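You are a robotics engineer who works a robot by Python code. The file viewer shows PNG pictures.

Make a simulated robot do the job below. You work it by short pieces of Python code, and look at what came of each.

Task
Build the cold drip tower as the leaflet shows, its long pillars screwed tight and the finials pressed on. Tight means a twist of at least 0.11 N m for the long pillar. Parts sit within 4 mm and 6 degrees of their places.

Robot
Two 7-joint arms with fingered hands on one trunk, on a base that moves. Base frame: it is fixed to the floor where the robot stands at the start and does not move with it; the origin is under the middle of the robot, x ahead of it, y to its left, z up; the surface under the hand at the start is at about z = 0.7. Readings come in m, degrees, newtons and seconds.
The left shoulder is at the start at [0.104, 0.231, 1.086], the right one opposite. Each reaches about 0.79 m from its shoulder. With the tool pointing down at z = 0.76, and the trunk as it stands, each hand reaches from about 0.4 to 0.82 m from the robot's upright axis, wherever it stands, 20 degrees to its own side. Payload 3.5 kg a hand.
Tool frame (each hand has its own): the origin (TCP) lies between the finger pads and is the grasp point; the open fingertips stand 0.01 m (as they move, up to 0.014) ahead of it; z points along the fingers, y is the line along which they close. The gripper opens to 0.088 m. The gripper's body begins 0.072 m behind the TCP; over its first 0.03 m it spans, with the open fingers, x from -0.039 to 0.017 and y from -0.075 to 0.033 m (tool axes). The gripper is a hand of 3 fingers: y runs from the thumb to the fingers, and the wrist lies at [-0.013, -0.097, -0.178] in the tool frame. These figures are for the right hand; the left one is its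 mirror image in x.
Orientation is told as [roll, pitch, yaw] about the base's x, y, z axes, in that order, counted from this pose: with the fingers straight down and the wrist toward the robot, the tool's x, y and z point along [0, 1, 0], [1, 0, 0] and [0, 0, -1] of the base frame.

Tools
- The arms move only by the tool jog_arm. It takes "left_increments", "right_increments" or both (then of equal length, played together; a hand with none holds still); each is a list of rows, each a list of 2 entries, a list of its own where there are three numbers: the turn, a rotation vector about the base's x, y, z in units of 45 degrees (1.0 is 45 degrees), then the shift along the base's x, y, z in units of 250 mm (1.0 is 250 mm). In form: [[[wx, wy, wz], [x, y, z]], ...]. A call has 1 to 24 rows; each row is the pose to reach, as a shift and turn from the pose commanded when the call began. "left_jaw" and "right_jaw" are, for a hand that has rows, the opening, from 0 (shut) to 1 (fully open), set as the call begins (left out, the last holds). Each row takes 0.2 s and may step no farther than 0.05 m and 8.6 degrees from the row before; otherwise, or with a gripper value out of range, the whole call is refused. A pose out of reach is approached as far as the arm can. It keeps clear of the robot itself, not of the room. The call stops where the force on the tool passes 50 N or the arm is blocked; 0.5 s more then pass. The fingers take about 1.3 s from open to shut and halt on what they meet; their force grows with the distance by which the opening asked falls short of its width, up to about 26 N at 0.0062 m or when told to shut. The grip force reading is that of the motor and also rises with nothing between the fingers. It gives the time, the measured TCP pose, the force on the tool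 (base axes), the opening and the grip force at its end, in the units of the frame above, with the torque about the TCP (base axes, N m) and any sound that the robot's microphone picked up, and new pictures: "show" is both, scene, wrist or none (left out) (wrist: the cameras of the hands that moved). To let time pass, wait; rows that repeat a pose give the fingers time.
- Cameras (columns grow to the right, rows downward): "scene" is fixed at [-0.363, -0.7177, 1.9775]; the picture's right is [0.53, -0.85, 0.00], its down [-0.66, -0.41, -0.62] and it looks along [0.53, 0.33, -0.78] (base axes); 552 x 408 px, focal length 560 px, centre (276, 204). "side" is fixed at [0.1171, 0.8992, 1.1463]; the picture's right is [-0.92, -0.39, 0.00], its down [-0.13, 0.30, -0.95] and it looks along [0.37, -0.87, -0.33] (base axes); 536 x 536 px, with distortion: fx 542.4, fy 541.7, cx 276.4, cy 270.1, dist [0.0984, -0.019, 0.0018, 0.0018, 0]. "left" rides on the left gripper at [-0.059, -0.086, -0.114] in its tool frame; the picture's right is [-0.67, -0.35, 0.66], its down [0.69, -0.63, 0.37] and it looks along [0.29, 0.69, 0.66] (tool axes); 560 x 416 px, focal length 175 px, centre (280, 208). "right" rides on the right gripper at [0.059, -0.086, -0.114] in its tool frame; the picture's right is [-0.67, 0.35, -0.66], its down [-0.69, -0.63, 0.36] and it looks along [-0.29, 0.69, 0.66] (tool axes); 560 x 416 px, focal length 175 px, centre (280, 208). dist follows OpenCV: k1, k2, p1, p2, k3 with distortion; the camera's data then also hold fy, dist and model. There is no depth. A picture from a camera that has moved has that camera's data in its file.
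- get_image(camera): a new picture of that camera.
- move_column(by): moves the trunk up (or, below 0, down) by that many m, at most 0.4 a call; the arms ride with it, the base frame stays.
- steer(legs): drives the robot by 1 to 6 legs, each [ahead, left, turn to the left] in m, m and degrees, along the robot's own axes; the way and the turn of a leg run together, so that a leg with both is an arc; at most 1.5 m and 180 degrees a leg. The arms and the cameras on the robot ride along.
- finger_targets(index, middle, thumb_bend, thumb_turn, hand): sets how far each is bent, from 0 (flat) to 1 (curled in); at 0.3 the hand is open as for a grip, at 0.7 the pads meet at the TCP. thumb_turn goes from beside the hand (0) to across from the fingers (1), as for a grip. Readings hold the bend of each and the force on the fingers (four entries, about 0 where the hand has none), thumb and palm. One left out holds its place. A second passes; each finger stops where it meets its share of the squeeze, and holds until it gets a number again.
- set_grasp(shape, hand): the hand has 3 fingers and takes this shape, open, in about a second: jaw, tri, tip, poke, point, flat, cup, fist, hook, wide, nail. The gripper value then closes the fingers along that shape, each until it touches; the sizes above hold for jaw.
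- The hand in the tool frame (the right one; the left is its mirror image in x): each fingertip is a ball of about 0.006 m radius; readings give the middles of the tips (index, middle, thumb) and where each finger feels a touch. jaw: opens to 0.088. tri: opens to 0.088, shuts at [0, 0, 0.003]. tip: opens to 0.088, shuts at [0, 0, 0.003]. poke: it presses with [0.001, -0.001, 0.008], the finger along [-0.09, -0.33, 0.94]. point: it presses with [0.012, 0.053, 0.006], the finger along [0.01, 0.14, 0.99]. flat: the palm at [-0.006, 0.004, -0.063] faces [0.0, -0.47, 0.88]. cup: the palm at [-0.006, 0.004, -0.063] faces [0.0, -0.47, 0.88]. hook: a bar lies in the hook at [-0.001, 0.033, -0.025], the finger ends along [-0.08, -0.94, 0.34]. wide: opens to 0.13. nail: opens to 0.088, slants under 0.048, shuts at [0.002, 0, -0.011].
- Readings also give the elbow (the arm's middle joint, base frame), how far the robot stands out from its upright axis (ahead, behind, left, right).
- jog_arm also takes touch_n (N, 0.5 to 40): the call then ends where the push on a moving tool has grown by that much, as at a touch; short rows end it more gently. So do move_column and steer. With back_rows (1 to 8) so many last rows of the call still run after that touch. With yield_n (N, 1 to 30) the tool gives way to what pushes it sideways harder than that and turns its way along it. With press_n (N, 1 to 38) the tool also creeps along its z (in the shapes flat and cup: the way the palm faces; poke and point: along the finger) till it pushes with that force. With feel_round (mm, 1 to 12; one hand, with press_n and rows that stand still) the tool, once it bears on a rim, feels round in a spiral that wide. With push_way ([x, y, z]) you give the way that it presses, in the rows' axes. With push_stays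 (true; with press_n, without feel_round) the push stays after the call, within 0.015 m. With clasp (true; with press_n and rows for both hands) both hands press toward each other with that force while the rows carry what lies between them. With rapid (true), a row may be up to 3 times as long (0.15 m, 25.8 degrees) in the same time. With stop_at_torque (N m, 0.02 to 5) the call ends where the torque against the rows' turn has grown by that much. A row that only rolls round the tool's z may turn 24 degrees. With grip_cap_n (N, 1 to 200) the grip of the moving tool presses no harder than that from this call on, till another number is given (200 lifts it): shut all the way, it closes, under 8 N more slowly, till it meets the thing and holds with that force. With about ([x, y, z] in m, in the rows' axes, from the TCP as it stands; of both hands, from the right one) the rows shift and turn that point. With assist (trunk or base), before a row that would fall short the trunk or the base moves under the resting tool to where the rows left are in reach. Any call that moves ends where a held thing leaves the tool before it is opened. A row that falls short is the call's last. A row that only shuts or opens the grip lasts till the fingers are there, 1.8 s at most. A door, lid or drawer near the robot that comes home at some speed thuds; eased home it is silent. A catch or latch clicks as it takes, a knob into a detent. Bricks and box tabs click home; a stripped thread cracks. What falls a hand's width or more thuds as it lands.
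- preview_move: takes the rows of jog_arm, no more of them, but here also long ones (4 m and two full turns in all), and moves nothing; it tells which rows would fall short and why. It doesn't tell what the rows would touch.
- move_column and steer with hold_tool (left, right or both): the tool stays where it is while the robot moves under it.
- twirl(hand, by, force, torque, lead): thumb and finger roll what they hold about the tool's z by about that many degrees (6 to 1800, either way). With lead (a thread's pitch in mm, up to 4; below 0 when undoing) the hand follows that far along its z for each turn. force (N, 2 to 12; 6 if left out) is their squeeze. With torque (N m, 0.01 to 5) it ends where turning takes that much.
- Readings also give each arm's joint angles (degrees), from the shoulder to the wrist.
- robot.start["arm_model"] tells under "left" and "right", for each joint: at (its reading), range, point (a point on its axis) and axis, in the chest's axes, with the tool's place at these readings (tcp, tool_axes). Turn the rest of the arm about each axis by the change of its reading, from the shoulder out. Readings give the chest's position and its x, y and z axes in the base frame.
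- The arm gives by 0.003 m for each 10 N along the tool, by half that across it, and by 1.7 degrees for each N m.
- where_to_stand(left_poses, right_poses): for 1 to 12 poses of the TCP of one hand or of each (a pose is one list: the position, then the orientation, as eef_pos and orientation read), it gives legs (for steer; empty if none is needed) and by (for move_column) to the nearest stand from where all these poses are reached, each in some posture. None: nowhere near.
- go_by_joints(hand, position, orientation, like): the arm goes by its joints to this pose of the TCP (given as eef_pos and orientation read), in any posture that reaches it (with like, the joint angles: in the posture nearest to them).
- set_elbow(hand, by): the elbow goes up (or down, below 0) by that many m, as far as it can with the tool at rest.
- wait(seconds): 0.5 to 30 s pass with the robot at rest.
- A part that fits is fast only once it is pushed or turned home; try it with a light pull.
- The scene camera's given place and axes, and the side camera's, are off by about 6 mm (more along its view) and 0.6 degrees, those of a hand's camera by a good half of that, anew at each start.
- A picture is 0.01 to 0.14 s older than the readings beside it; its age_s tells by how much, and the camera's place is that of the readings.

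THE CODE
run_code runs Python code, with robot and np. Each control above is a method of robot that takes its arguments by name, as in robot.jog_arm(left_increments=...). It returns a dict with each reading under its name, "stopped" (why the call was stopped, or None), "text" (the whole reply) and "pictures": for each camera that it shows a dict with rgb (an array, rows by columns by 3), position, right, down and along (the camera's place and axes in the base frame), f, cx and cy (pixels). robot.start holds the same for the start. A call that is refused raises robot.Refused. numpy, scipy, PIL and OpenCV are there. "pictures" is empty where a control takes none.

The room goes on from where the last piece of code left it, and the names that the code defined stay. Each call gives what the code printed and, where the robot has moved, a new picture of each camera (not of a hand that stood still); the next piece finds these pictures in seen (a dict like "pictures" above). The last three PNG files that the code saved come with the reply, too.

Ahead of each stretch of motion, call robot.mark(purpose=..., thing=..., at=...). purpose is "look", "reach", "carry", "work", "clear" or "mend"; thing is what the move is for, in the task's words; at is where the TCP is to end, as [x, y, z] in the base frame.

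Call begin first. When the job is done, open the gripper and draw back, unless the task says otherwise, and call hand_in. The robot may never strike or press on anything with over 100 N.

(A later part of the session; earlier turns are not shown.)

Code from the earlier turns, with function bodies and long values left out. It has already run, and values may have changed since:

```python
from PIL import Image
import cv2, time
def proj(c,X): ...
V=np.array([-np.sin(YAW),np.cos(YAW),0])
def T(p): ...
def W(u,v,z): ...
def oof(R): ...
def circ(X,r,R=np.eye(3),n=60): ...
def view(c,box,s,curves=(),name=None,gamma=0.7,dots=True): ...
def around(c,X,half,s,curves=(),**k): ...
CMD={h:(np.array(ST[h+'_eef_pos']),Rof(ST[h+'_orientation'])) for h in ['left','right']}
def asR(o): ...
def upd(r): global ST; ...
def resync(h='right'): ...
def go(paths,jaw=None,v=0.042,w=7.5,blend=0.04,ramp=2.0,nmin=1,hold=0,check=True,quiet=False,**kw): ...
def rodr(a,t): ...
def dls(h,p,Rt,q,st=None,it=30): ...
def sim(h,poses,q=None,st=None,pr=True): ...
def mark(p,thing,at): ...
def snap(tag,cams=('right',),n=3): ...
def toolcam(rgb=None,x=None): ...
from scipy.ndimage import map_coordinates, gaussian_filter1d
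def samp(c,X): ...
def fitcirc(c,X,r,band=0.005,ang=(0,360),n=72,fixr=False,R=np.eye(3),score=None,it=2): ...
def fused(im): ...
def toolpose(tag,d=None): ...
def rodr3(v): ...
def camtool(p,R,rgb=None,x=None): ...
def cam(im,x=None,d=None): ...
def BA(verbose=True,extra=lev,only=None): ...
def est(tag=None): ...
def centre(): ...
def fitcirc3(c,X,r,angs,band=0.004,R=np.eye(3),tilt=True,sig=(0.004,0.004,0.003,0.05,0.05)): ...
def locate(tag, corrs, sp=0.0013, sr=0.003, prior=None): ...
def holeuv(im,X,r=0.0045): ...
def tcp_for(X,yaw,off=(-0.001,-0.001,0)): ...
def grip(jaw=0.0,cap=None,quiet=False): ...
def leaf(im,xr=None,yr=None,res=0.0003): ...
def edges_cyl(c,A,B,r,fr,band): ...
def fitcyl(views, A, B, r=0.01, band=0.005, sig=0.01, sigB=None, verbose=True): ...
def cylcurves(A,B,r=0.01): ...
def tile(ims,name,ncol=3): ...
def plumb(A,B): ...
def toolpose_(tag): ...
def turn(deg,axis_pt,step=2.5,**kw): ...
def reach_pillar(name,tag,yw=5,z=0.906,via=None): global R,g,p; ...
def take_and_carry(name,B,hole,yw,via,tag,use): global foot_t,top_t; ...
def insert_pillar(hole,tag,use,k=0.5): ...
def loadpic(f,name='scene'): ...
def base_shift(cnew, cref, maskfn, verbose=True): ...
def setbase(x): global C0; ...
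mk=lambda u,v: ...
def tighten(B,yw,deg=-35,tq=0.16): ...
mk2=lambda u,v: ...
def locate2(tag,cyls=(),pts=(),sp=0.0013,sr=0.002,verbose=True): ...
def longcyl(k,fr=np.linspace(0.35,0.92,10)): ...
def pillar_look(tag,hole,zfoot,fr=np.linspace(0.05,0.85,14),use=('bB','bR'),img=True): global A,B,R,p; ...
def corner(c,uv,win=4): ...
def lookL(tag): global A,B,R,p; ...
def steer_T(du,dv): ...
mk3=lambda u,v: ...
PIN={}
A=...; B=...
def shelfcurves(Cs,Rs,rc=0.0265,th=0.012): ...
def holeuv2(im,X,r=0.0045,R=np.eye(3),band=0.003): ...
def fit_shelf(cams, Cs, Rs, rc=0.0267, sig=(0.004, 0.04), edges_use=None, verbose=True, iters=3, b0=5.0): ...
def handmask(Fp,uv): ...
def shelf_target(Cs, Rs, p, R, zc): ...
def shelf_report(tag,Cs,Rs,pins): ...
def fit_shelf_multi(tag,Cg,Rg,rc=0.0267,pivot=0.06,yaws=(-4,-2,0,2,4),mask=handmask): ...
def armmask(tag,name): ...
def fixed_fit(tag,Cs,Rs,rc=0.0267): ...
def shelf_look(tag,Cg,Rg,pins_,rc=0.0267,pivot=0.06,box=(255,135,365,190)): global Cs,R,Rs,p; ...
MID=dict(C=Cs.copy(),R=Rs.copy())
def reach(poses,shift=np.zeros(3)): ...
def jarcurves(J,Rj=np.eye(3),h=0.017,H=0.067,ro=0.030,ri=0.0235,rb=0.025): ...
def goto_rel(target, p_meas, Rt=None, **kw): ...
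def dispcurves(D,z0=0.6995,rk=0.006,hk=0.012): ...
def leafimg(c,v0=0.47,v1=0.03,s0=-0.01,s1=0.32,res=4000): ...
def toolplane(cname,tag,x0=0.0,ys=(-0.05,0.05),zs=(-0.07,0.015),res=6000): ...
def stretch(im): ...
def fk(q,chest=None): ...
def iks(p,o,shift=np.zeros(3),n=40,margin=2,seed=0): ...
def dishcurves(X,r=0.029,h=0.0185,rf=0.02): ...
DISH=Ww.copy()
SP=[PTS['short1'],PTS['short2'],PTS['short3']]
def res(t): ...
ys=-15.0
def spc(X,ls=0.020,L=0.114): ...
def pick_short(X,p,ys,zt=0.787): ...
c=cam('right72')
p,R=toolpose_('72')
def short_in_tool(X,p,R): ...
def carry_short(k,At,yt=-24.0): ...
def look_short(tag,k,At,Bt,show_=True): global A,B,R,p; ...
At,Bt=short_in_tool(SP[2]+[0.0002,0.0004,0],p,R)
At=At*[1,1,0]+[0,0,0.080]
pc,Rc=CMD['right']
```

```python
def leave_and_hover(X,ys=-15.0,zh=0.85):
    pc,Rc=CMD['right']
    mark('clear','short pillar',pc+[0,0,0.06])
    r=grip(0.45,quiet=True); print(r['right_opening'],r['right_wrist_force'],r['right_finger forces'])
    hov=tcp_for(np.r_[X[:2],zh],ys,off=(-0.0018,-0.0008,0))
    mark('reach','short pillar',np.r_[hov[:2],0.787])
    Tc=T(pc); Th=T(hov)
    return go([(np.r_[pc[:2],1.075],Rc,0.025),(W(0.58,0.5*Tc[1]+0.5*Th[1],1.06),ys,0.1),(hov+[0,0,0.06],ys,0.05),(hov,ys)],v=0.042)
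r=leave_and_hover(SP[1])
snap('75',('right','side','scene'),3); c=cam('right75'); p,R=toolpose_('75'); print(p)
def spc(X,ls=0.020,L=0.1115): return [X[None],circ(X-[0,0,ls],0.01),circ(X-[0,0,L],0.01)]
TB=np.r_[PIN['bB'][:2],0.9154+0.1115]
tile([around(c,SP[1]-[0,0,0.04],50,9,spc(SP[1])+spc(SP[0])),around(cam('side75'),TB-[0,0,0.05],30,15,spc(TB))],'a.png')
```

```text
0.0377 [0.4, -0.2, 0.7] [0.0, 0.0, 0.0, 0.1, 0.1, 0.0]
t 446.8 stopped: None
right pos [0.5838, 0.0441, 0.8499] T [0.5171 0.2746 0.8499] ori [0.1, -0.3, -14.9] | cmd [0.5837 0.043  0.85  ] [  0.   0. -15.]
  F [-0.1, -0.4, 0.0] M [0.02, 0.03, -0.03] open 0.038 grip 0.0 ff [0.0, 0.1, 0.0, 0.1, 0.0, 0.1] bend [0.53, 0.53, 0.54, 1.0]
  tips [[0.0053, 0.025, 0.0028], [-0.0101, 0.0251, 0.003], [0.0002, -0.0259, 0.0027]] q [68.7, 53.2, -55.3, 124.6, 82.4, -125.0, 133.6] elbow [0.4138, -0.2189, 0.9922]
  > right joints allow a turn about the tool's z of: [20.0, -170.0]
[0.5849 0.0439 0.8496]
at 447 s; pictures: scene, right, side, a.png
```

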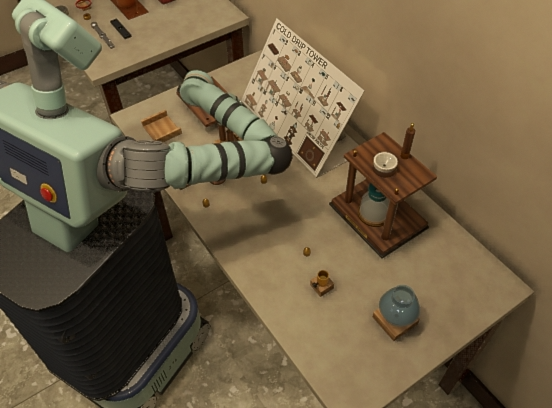

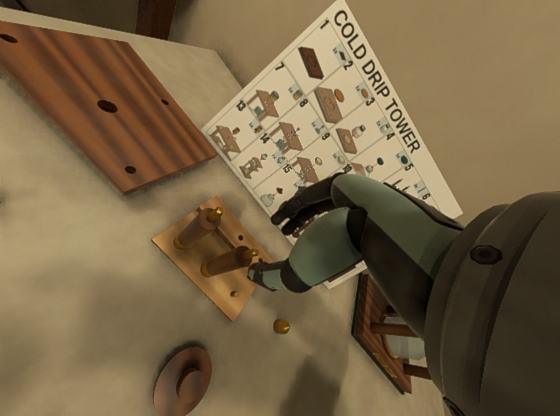

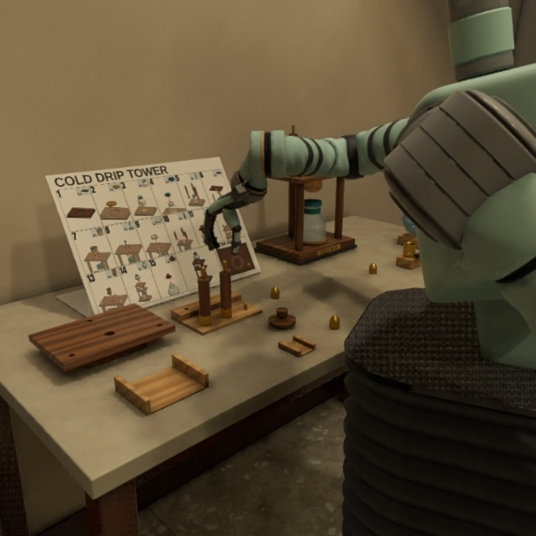

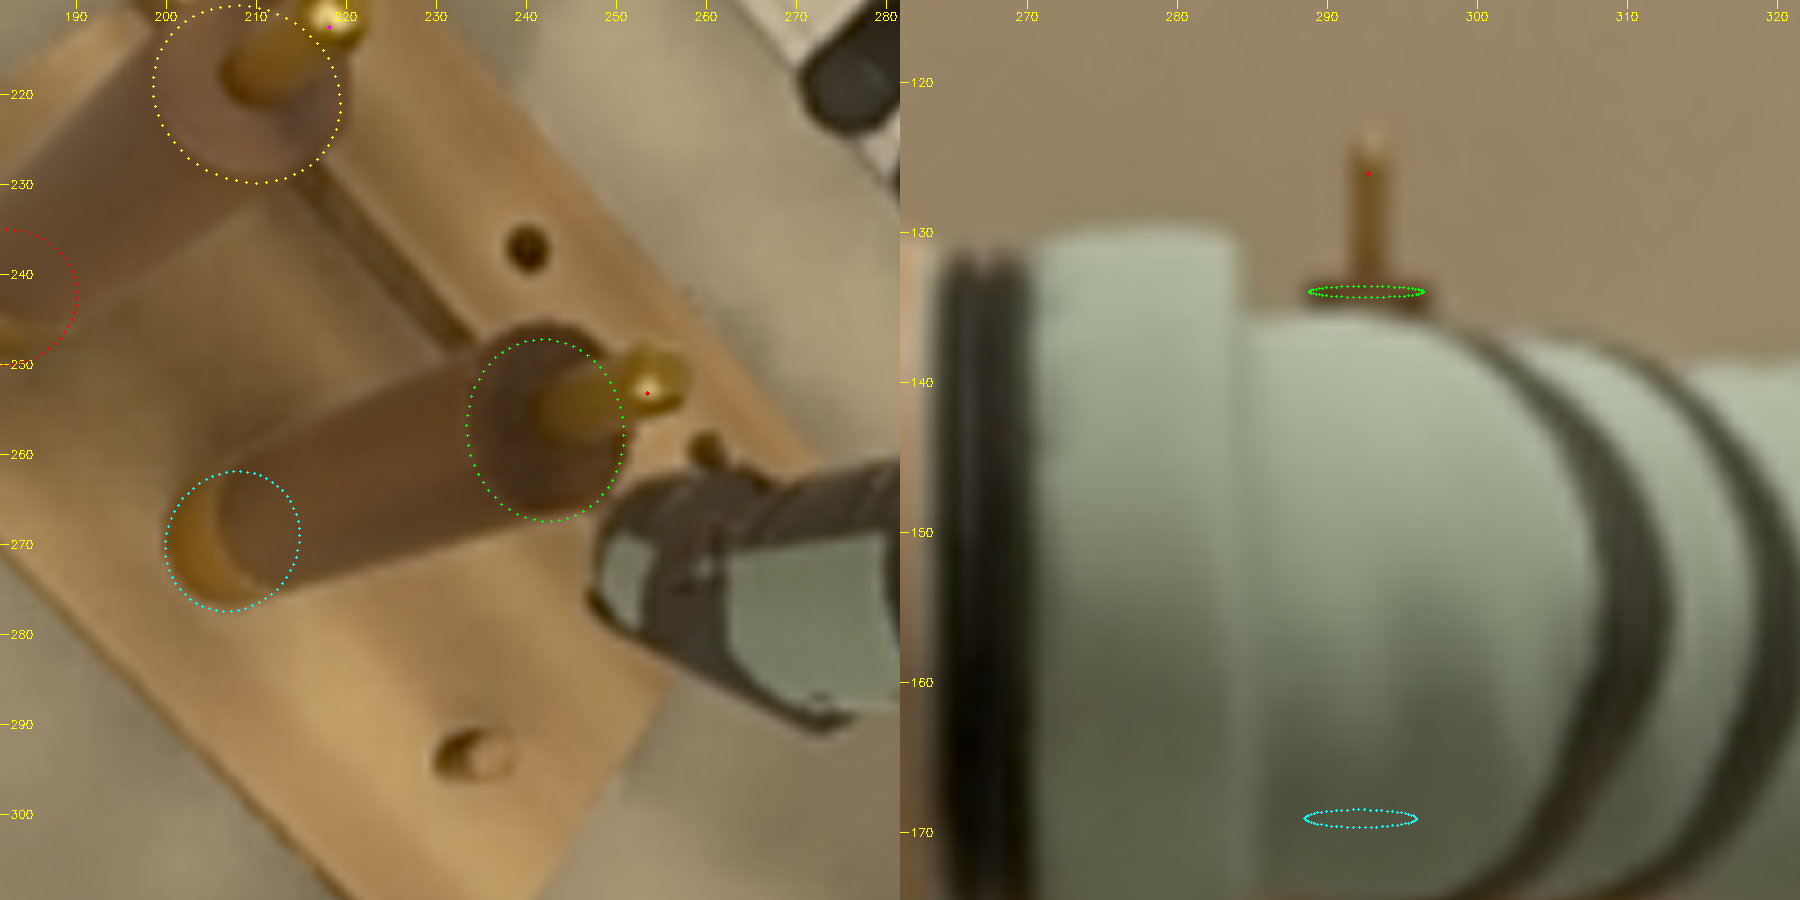

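```python
def grab_short(X,p,tag):
    r=pick_short(X,p,ys)
    pc,Rc=CMD['right']
    r=go([(pc,Rc)],jaw=0.0,hold=7,grip_cap_n=12,quiet=True); print(r['right_opening'],r['right_finger forces'],r['right_fingertips'],r['right_wrist_force'])
    snap(tag,('right',),3); c=cam('right'+tag); p,R=toolpose_(tag)
    a=fitcirc(c,np.r_[X[:2],0.7078],0.01,band=0.002,ang=(30,210),fixr=True,it=3)
    print('foot',a[0]-X,a[3])
    im=around(c,X-[0,0,0.05],55,8,[circ(a[0],0.01)]+spc(X)); Image.fromarray(im).save('b.png')
    ok=r['right_opening']>0.012 and min(r['right_finger forces'][0],r['right_finger forces'][1])>1.2
    return ok,R.T@(a[0]-p),R.T@(np.r_[X[:2],0.799]-p)
ok,At,Bt=grab_short(SP[1]+[0.0008,0.0007,0],p,'76'); print(ok,At,Bt)
if ok:
    r=carry_short('bR',At)
    look_short('77','bR',At,Bt)
```

```text
target [0.5845 0.0437 0.787 ] d [ 0.0003  0.     -0.0628]
[0.5863, 0.0432, 0.786] [-0.1, -0.7, -0.1] 0.038 None
0.0157 [7.5, 3.9, 0.0, 0.0, 10.7, 0.1] [[0.0038, 0.0124, 0.0027], [-0.0098, 0.0138, 0.0031], [0.0001, -0.0151, 0.0014]] [-0.8, 0.0, -0.5]
foot [ 0.0004  0.0018 -0.1115] 0.0001929661523796056
True [-0.0005 -0.003   0.0779] [-0.0021 -0.0025 -0.0133]
hover [ 0.5237 -0.5046  1.0164]
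t 456.6 stopped: None
right pos [0.525, -0.5019, 1.0155] T [ 0.6822 -0.2491  1.0155] ori [0.0, 0.2, -23.8] | cmd [ 0.5237 -0.5046  1.0164] [  0.   0. -24.]
  F [-0.4, -0.4, -1.0] M [0.03, 0.0, -0.03] open 0.0144 grip 12.4 ff [7.7, 3.8, 0.0, 0.0, 10.6, 0.0] bend [0.64, 0.64, 0.62, 1.0]
  tips [[0.0057, 0.0117, 0.0036], [-0.0098, 0.0138, 0.0031], [0.0003, -0.0134, 0.0029]] q [58.9, 118.5, -58.9, 71.3, 134.4, -60.1, 13.4] elbow [0.1853, -0.3251, 1.1922]
  > right_touch: [[0.004, 0.0106, 0.003], [-0.0082, 0.0088, 0.0031], [-0.0005, -0.0102, 0.0024]]
  > right joints allow a turn about the tool's z of: [110.0, -50.0]
tool [ 0.5256 -0.5018  1.0151] [  0.     0.19 -23.8 ] foot-pin [1.6 2.9 7.5]
at 457 s; pictures: scene, right, side, b.png, a.png
```

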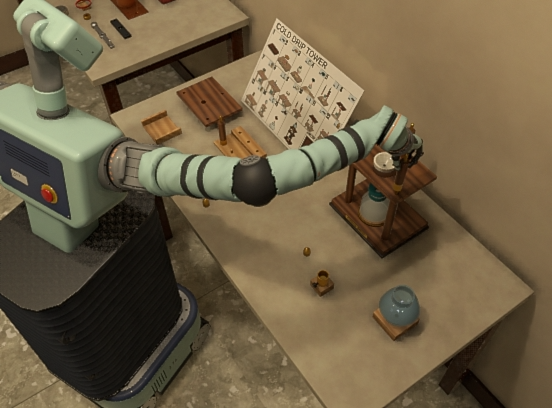

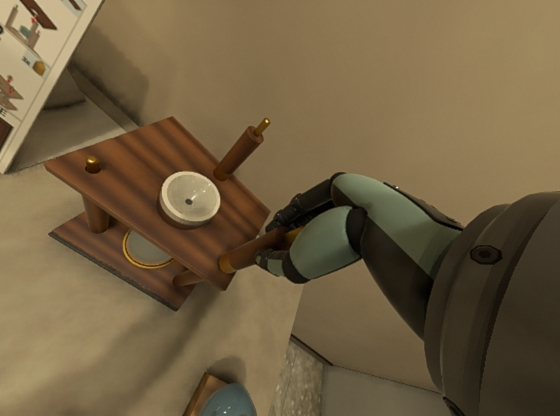

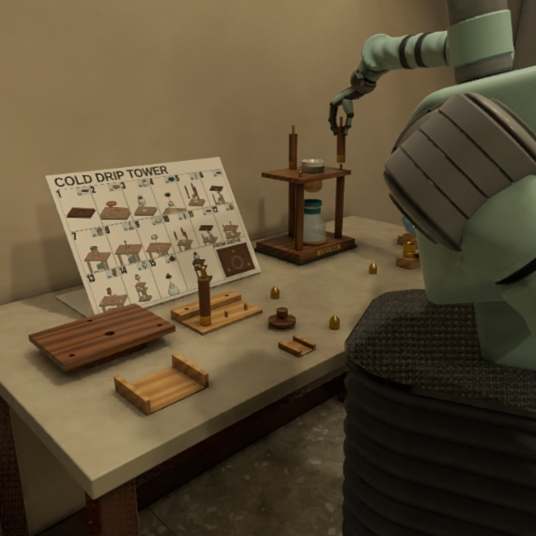

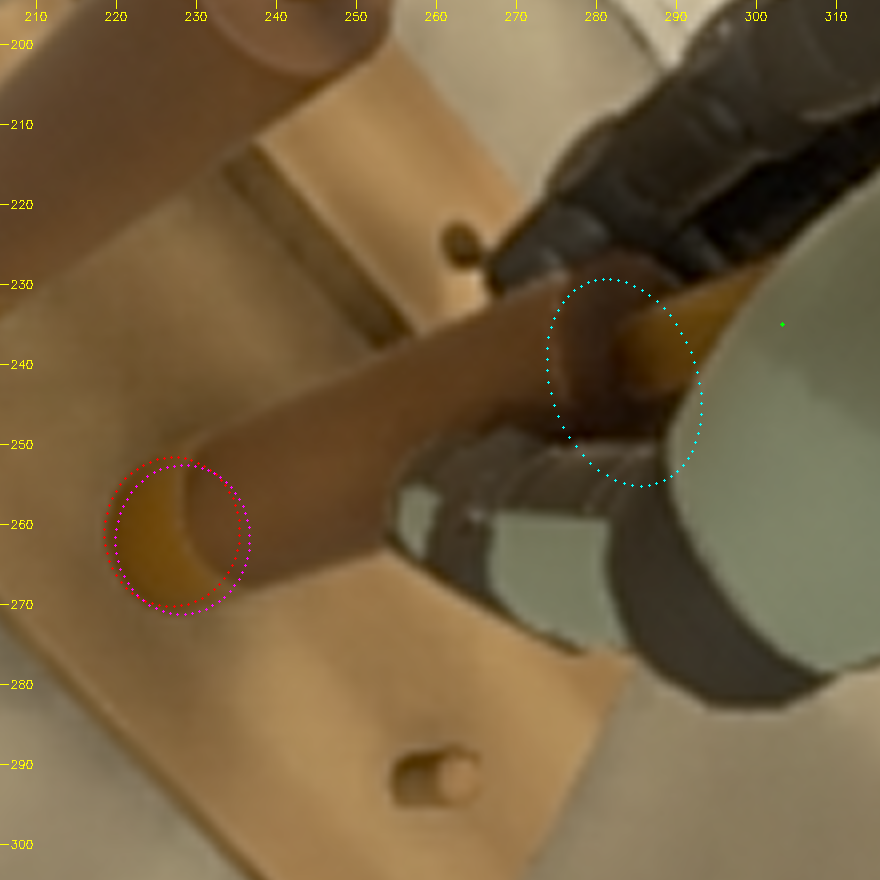

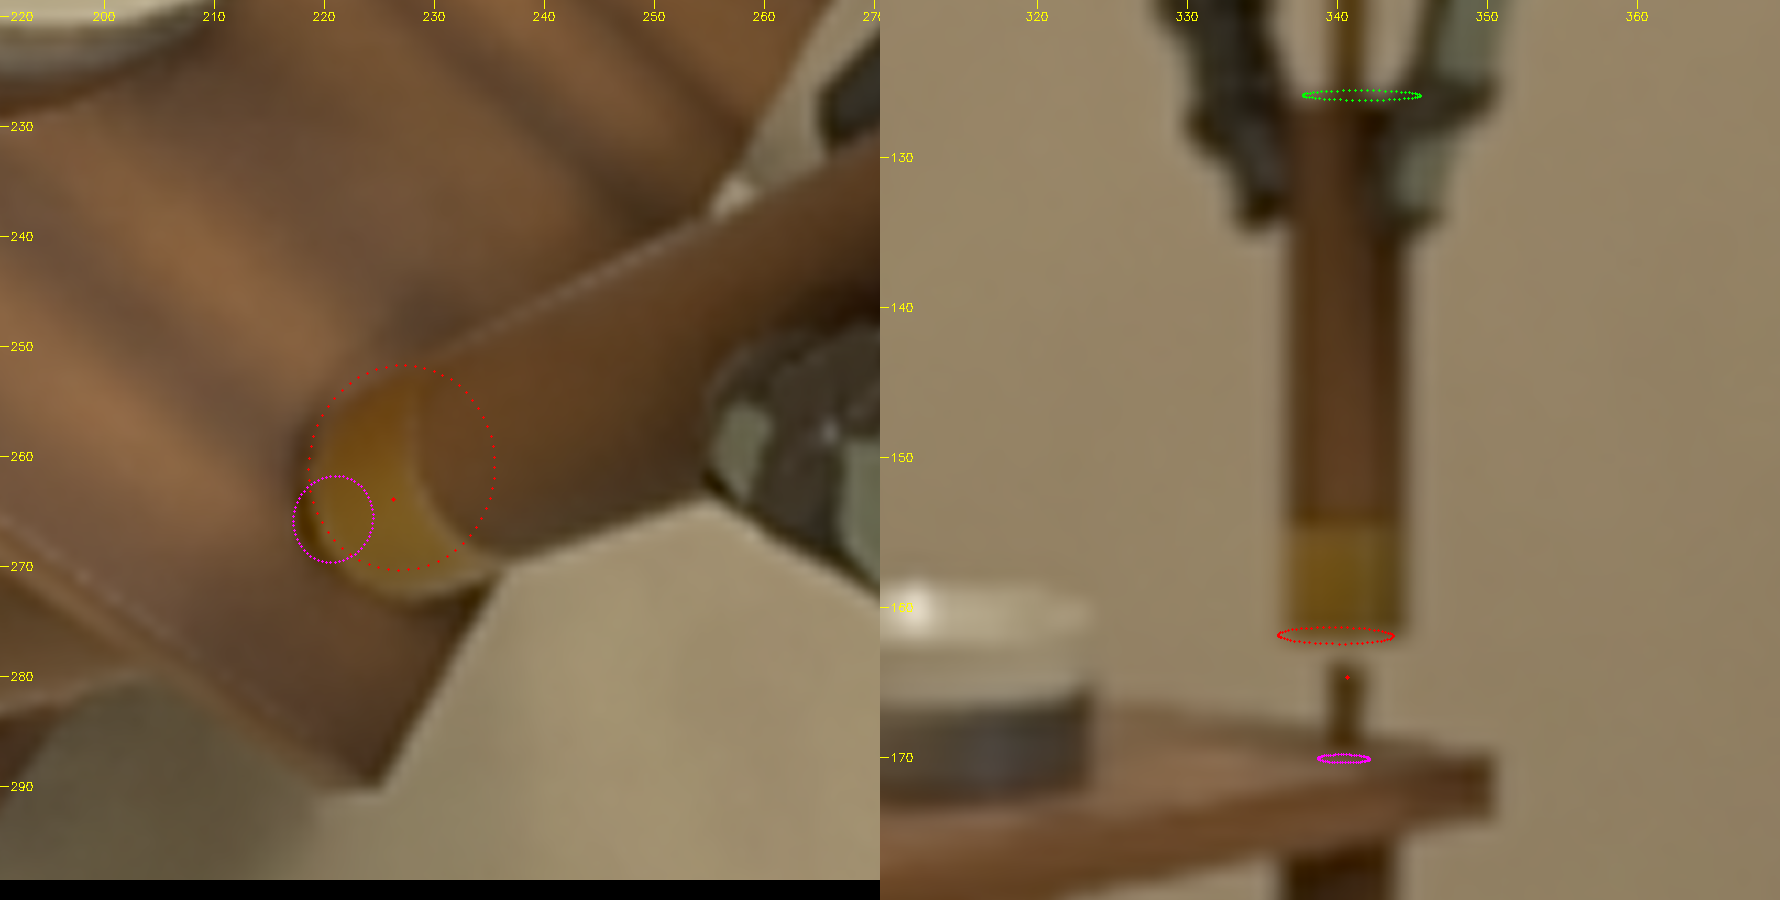

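```python
def side_center(c,X,rows,half=7):
    # sub-pixel middle column of a dark upright bar, averaged over picture rows; returns offset along picture right in m
    im=c['rgb'].astype(float).mean(2); out=[]
    for dz in rows:
        uv=proj(c,X+[0,0,dz])[0]; xs=np.arange(-half,half+0.01,0.1)
        s=cv2.remap(im.astype(np.float32),(uv[0]+xs).astype(np.float32)[None],np.full((1,len(xs)),uv[1],np.float32),cv2.INTER_CUBIC)[0]
        g=gaussian_filter1d(s,3,order=1); l=xs[np.argmin(g[:len(xs)//2+5])]; k0=len(xs)//2-5; r_=xs[k0+np.argmax(g[k0:])]
        out.append((l+r_)/2*((X-c['position'])@c['along'])/c['f'])
    return np.median(out)
def foot_err(tag,k,A,ang=(40,230)):
    c=cam('right'+tag); s=cam('side'+tag)
    a=fitcirc(c,A,0.01,band=0.004,ang=ang,fixr=True,it=4)
    ef=side_center(s,np.r_[PIN[k][:2],A[2]],[0.020,0.025,0.03,0.035]); ep=side_center(s,PIN[k],[-0.001,-0.003,-0.005],half=4)
    et=side_center(s,np.r_[PIN[k][:2],A[2]],[0.05,0.055,0.06])
    print('foot fit',a[0],round(a[3]*1e3,2),'foot-pin',((a[0]-PIN[k])*1000).round(1),'along side-right',round((a[0]-PIN[k])@s['right']*1e3,1),'| side cam foot',round(ef*1e3,2),'pin',round(ep*1e3,2),'upper',round(et*1e3,2))
    return a
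a=foot_err('77','bR',A+[-0.001,-0.002,0]); c=cam('right77')
cv=[circ(a[0],0.01),circ(np.r_[PIN['bR'][:2],0.9154],0.0045),PIN['bL'][None],circ(DISH,0.0293)]+shelfcurves(MID['C'],MID['R'])[:1]
tile([view(c,(70,140,250,300),7,cv)],'a.png')
```

```text
foot fit [ 0.5203 -0.5015  0.9372] 0.26 foot-pin [-0.4  2.3  7.5] along side-right -0.5 | side cam foot -1.66 pin 0.0 upper -2.79
at 457 s; pictures: a.png
```

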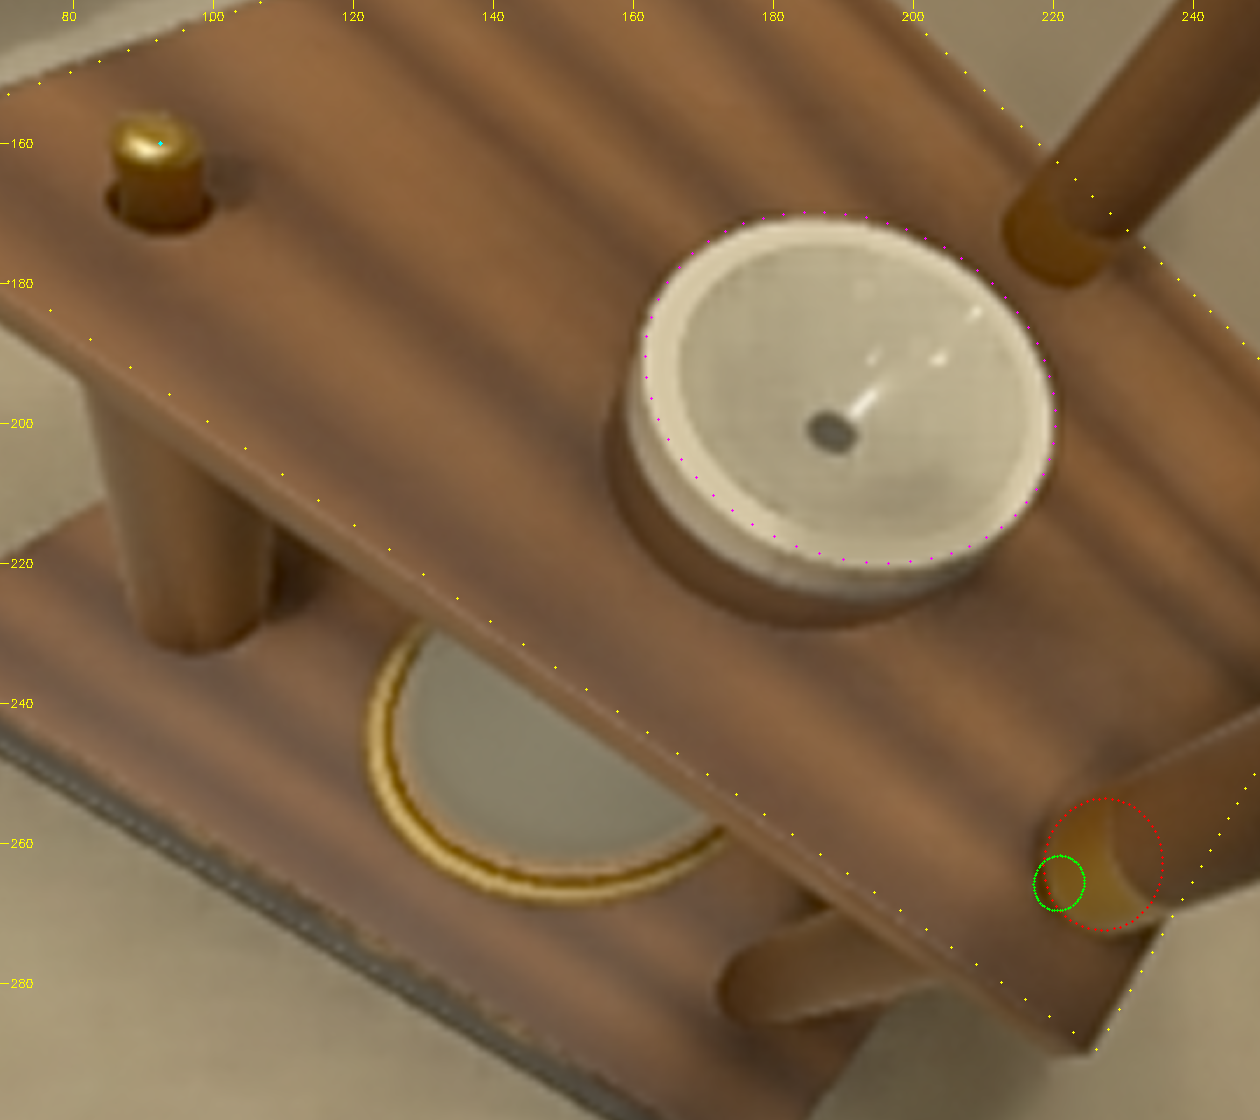

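```python
def seat(Afit,p,d,Q,down=0.030,v=0.0035,touch=4.0,first=0.002):
    pc,Rc=CMD['right']; pm=p
    dd=(Afit+Q@(pm-Afit))-pm+np.array(d)
    return go([(pc+dd-[0,0,first],Q@Rc,0.0008),(pc+dd-[0,0,down],Q@Rc)],v=v,w=1.0,touch_n=touch)
At=R.T@(a[0]-p); Bt=np.array([-0.0015,-0.0003,-0.0133])
Q=rodr3(V*np.radians(-2.2))
mark('carry','short pillar',CMD['right'][0]-[0,0,0.022])
bias=(p-CMD['right'][0]); print('reading-cmd',bias)
r=seat(a[0],p,[0.0003,-0.0012,0],Q,down=0.028,first=0.001)
look_short('78','bR',At,Bt)
```

```text
reading-cmd [ 0.0019  0.0028 -0.0013]
t 459.2 stopped: stopped in row 11 (right hand): the force on the tool changed by as much as was asked; the commanded pose now lies on the row's line, as far along as the tool got
right pos [0.522, -0.5036, 0.9957] T [ 0.6802 -0.2519  0.9957] ori [0.4, -2.4, -23.9] | cmd [ 0.522  -0.5036  0.9957] [  0.4  -2.4 -23.9]
  F [0.1, 0.3, 0.4] M [-0.01, 0.03, -0.01] open 0.0138 grip 11.6 ff [7.1, 3.9, 0.0, 0.1, 11.0, 0.1] bend [0.64, 0.64, 0.63, 1.0]
  tips [[0.0048, 0.0123, 0.0031], [-0.0098, 0.0138, 0.0031], [0.0007, -0.0147, 0.0031]] q [57.9, 120.5, -64.2, 75.4, 135.5, -49.9, 9.0] elbow [0.1791, -0.3254, 1.1979]
  > right_touch: [[0.0034, 0.0087, 0.0031], [-0.0079, 0.0087, 0.0029], [0.0004, -0.0116, 0.003]]
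  > right joints allow a turn about the tool's z of: [110.0, -30.0]
  > stopped in row 11 (right hand): the force on the tool changed by as much as was asked; the commanded pose now lies on the row's line, as far along as the tool got
tool [ 0.5228 -0.5035  0.9953] [  0.45  -2.4  -23.89] foot-pin [  0.3  -0.3 -12.4]
at 459 s; pictures: scene, right, side, a.png
```

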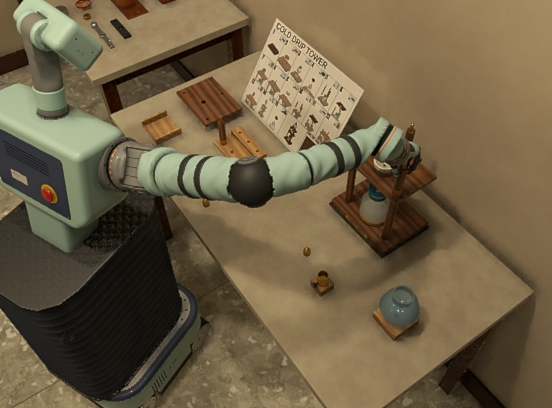

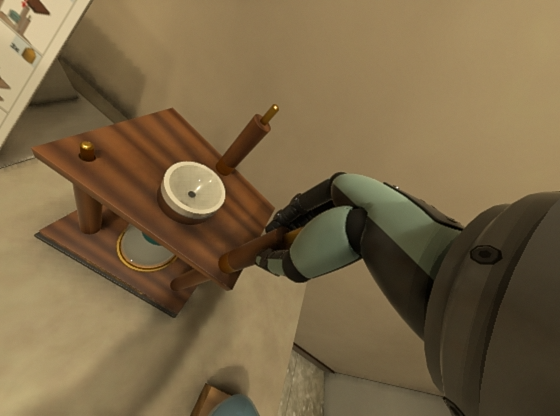

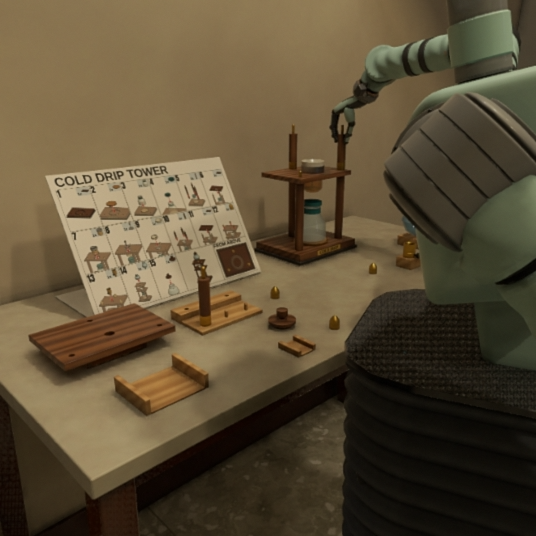

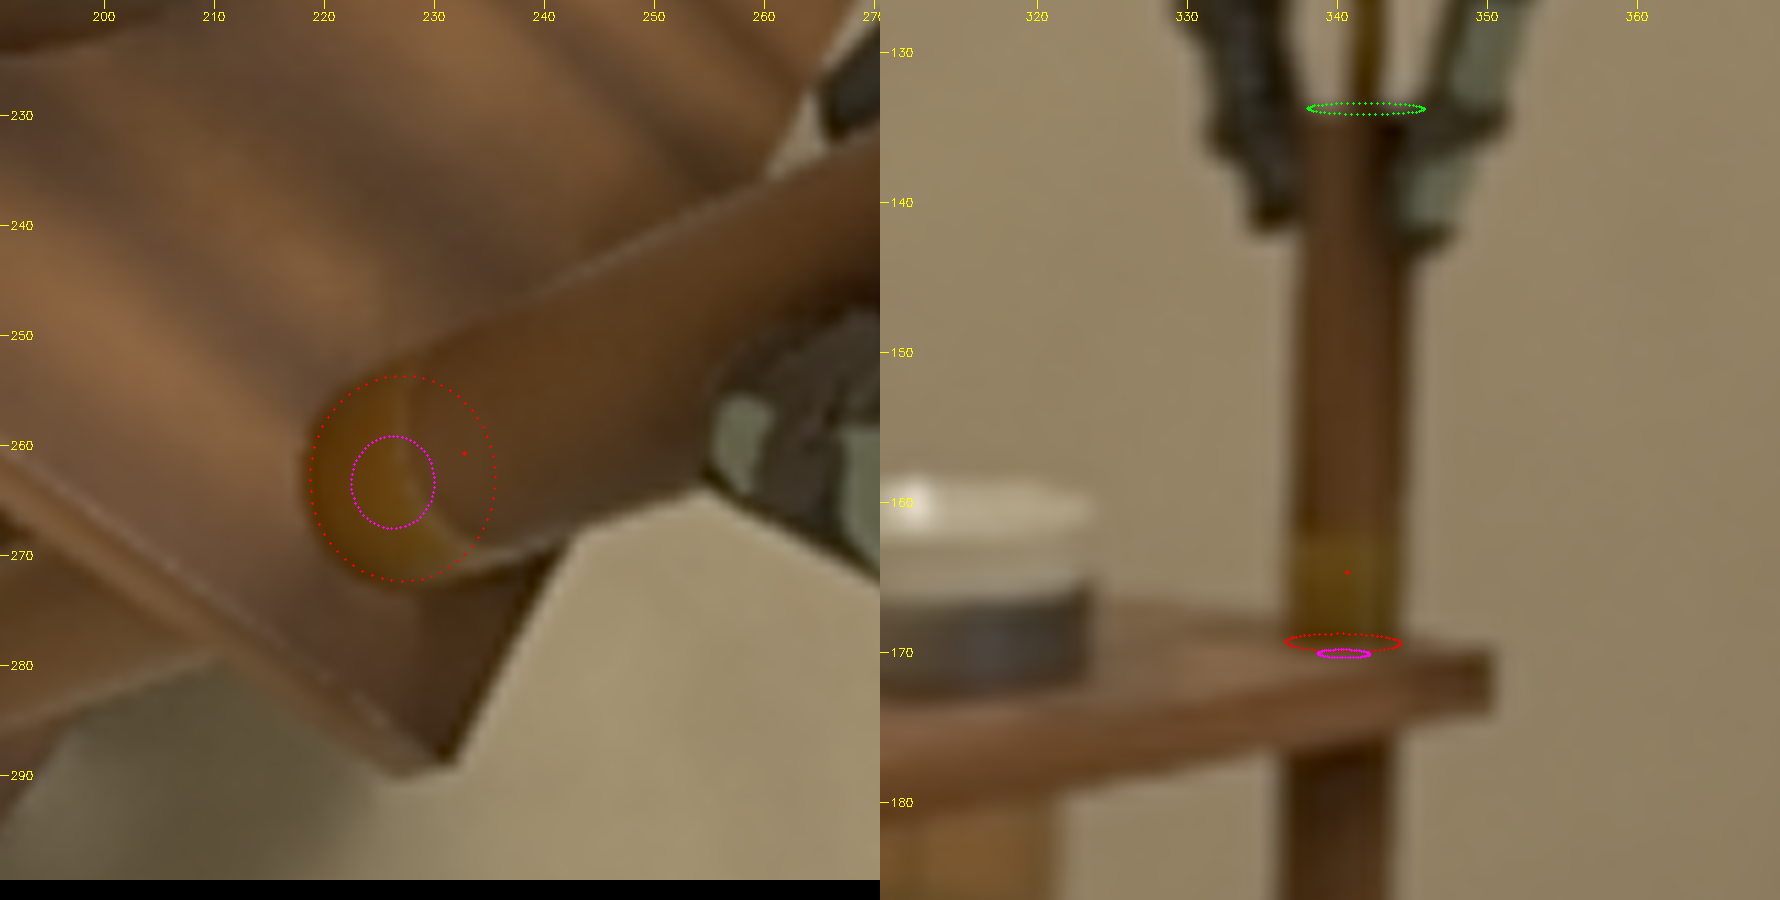

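```python
r=leave_and_hover(SP[0])
snap('79',('right','side','scene'),3); c=cam('right79'); p,R=toolpose_('79'); print(p)
TR=np.r_[PIN['bR'][:2],0.9154+0.1115]
tile([around(c,SP[0]-[0,0,0.04],50,9,spc(SP[0])),around(cam('scene79'),TR-[0,0,0.05],50,9,spc(TB)+spc(TR))],'a.png')
```

```text
0.036 [-0.1, 0.1, 0.6] [0.0, 0.0, 0.0, 0.0, 0.1, 0.1]
t 465.4 stopped: None
right pos [0.6032, 0.0898, 0.8504] T [0.5165 0.3242 0.8504] ori [-0.4, 0.0, -15.3] | cmd [0.6036 0.0883 0.85  ] [  0.   0. -15.]
  F [0.3, 0.5, 0.1] M [-0.05, 0.01, -0.02] open 0.036 grip 0.1 ff [0.0, 0.0, 0.0, 0.0, 0.0, 0.1] bend [0.51, 0.52, 0.54, 1.0]
  tips [[0.0054, 0.0258, 0.0041], [-0.0102, 0.0264, 0.0031], [-0.0005, -0.0262, 0.0034]] q [76.2, 45.3, -60.1, 116.3, 84.6, -126.8, 137.0] elbow [0.4462, -0.1739, 0.9969]
  > right joints allow a turn about the tool's z of: [20.0, -170.0]
[0.6046 0.0906 0.8501]
at 465 s; pictures: scene, right, side, a.png
```

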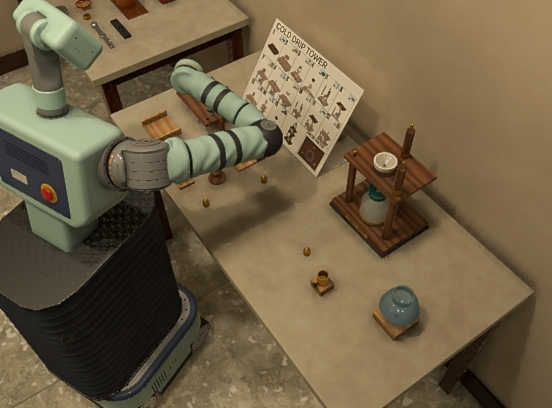

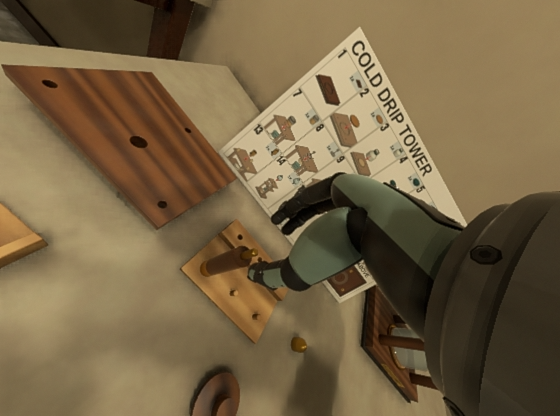

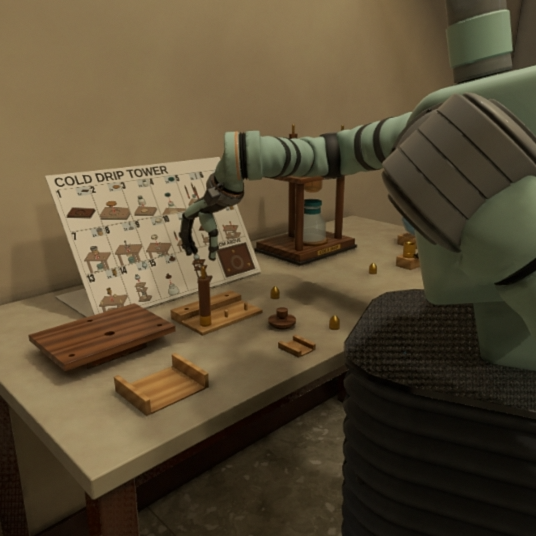

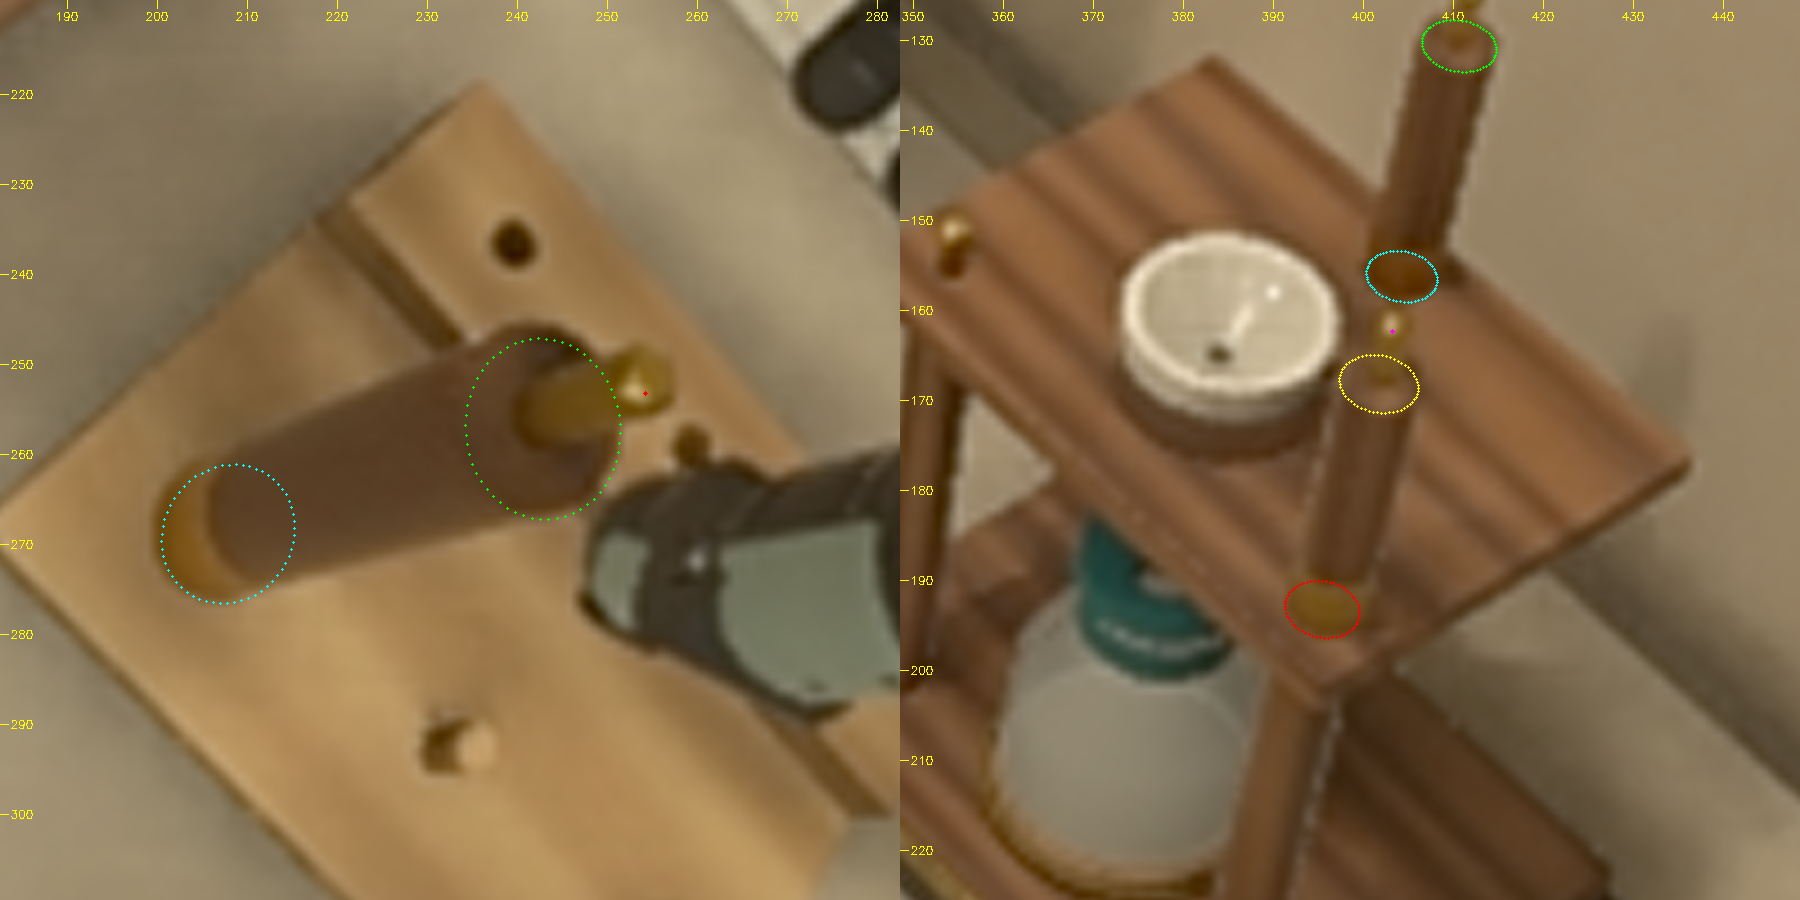

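```python
ok,At,Bt=grab_short(SP[0]+[0.0,0.0012,0],p,'80'); print(ok,At,Bt)
if ok:
    r=carry_short('bL',At)
    look_short('81','bL',At,Bt)
    a=foot_err('81','bL',A)
```

```text
target [0.6036 0.0895 0.787 ] d [-0.0002 -0.0001 -0.0632]
[0.6039, 0.0864, 0.7884] [-0.6, -0.6, 0.7] 0.036 None
0.0106 [10.2, 3.3, 0.0, 0.1, 12.7, 0.0] [[0.0059, 0.0125, 0.0038], [-0.0095, 0.0123, 0.003], [-0.0008, -0.0142, 0.0026]] [-0.4, 0.7, 0.9]
foot [ 0.0005 -0.0005 -0.1114] 0.00019942181172217816
False [-0.0004 -0.0015  0.0805] [-0.0006 -0.0023 -0.0107]
at 470 s; pictures: scene, right, side, b.png
```

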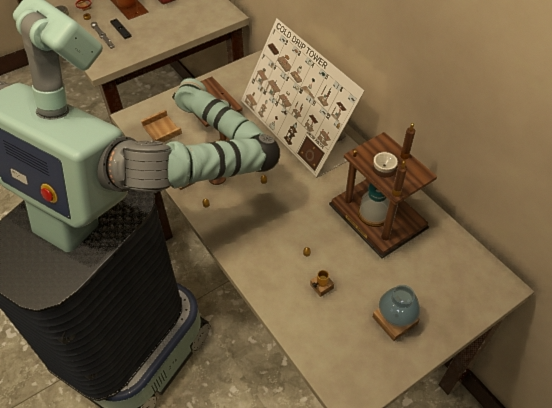

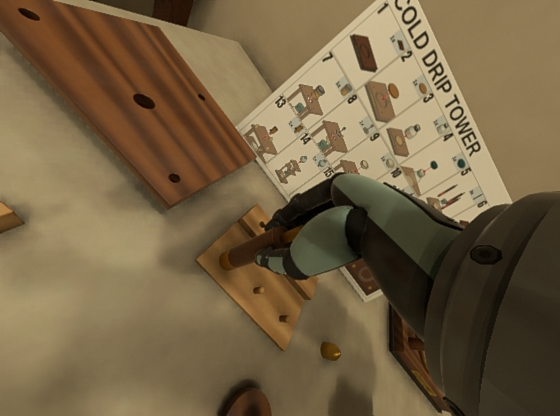

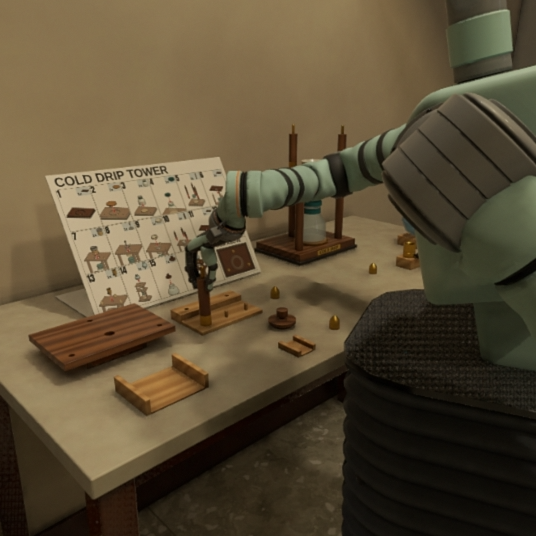

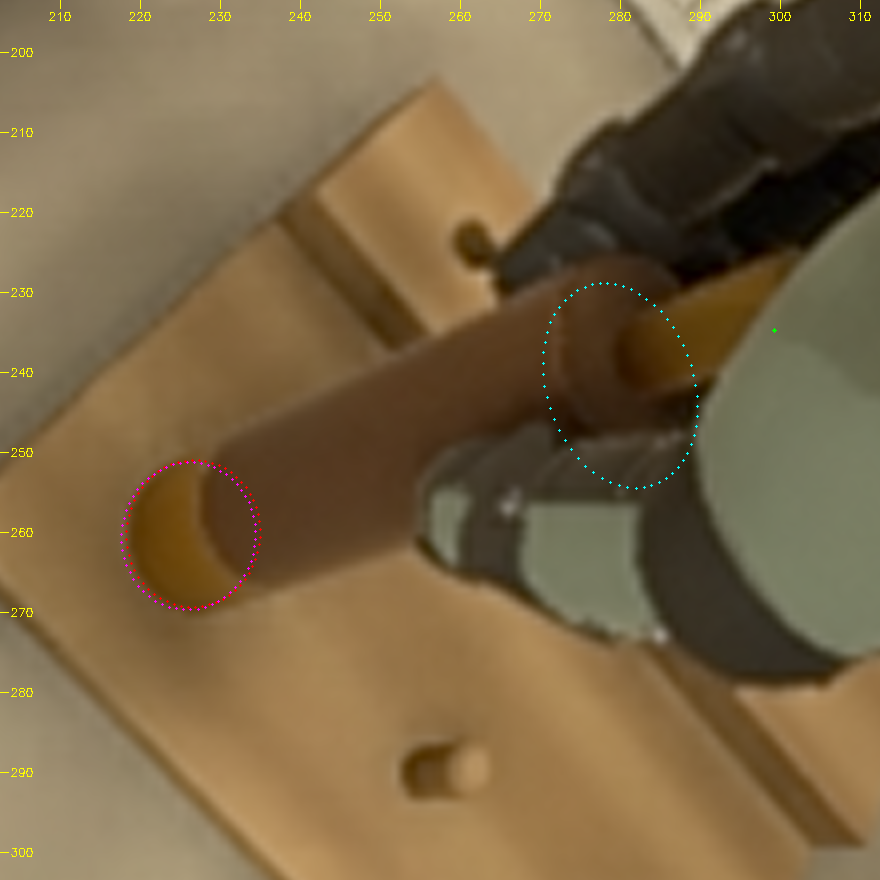

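```python
Bt=np.array([-0.0008,0.0005,-0.0107])
r=carry_short('bL',At)
look_short('81','bL',At,Bt)
a=foot_err('81','bL',A)
```

```text
hover [ 0.584 -0.361  1.019]
t 474.6 stopped: None
right pos [0.5859, -0.3628, 1.0206] T [ 0.6822 -0.0973  1.0206] ori [-0.2, 0.0, -24.0] | cmd [ 0.584 -0.361  1.019] [  0.   0. -24.]
  F [0.5, -1.0, -1.0] M [0.02, 0.0, 0.02] open 0.0102 grip 11.5 ff [11.0, 5.1, 0.1, 0.0, 13.5, 0.1] bend [0.62, 0.63, 0.66, 1.0]
  tips [[0.0059, 0.0125, 0.0038], [-0.0086, 0.0128, 0.0024], [-0.0012, -0.0134, 0.0025]] q [47.2, 114.4, -33.0, 93.6, 111.9, -68.2, 52.1] elbow [0.2034, -0.3263, 1.1877]
  > right_touch: [[0.0045, 0.0095, 0.0041], [-0.0079, 0.0107, 0.0032], [-0.0003, -0.0095, 0.0028]]
  > right joints allow a turn about the tool's z of: [80.0, -90.0]
tool [ 0.5864 -0.3626  1.02  ] [ -0.16  -0.01 -23.97] foot-pin [ 2.2 -1.8  9.8]
foot fit [ 0.5825 -0.3632  0.9395] 0.21 foot-pin [ 0.  -2.5  9.8] along side-right 0.9 | side cam foot 0.8 pin 1.85 upper -0.49
at 475 s; pictures: scene, right, side, a.png
```

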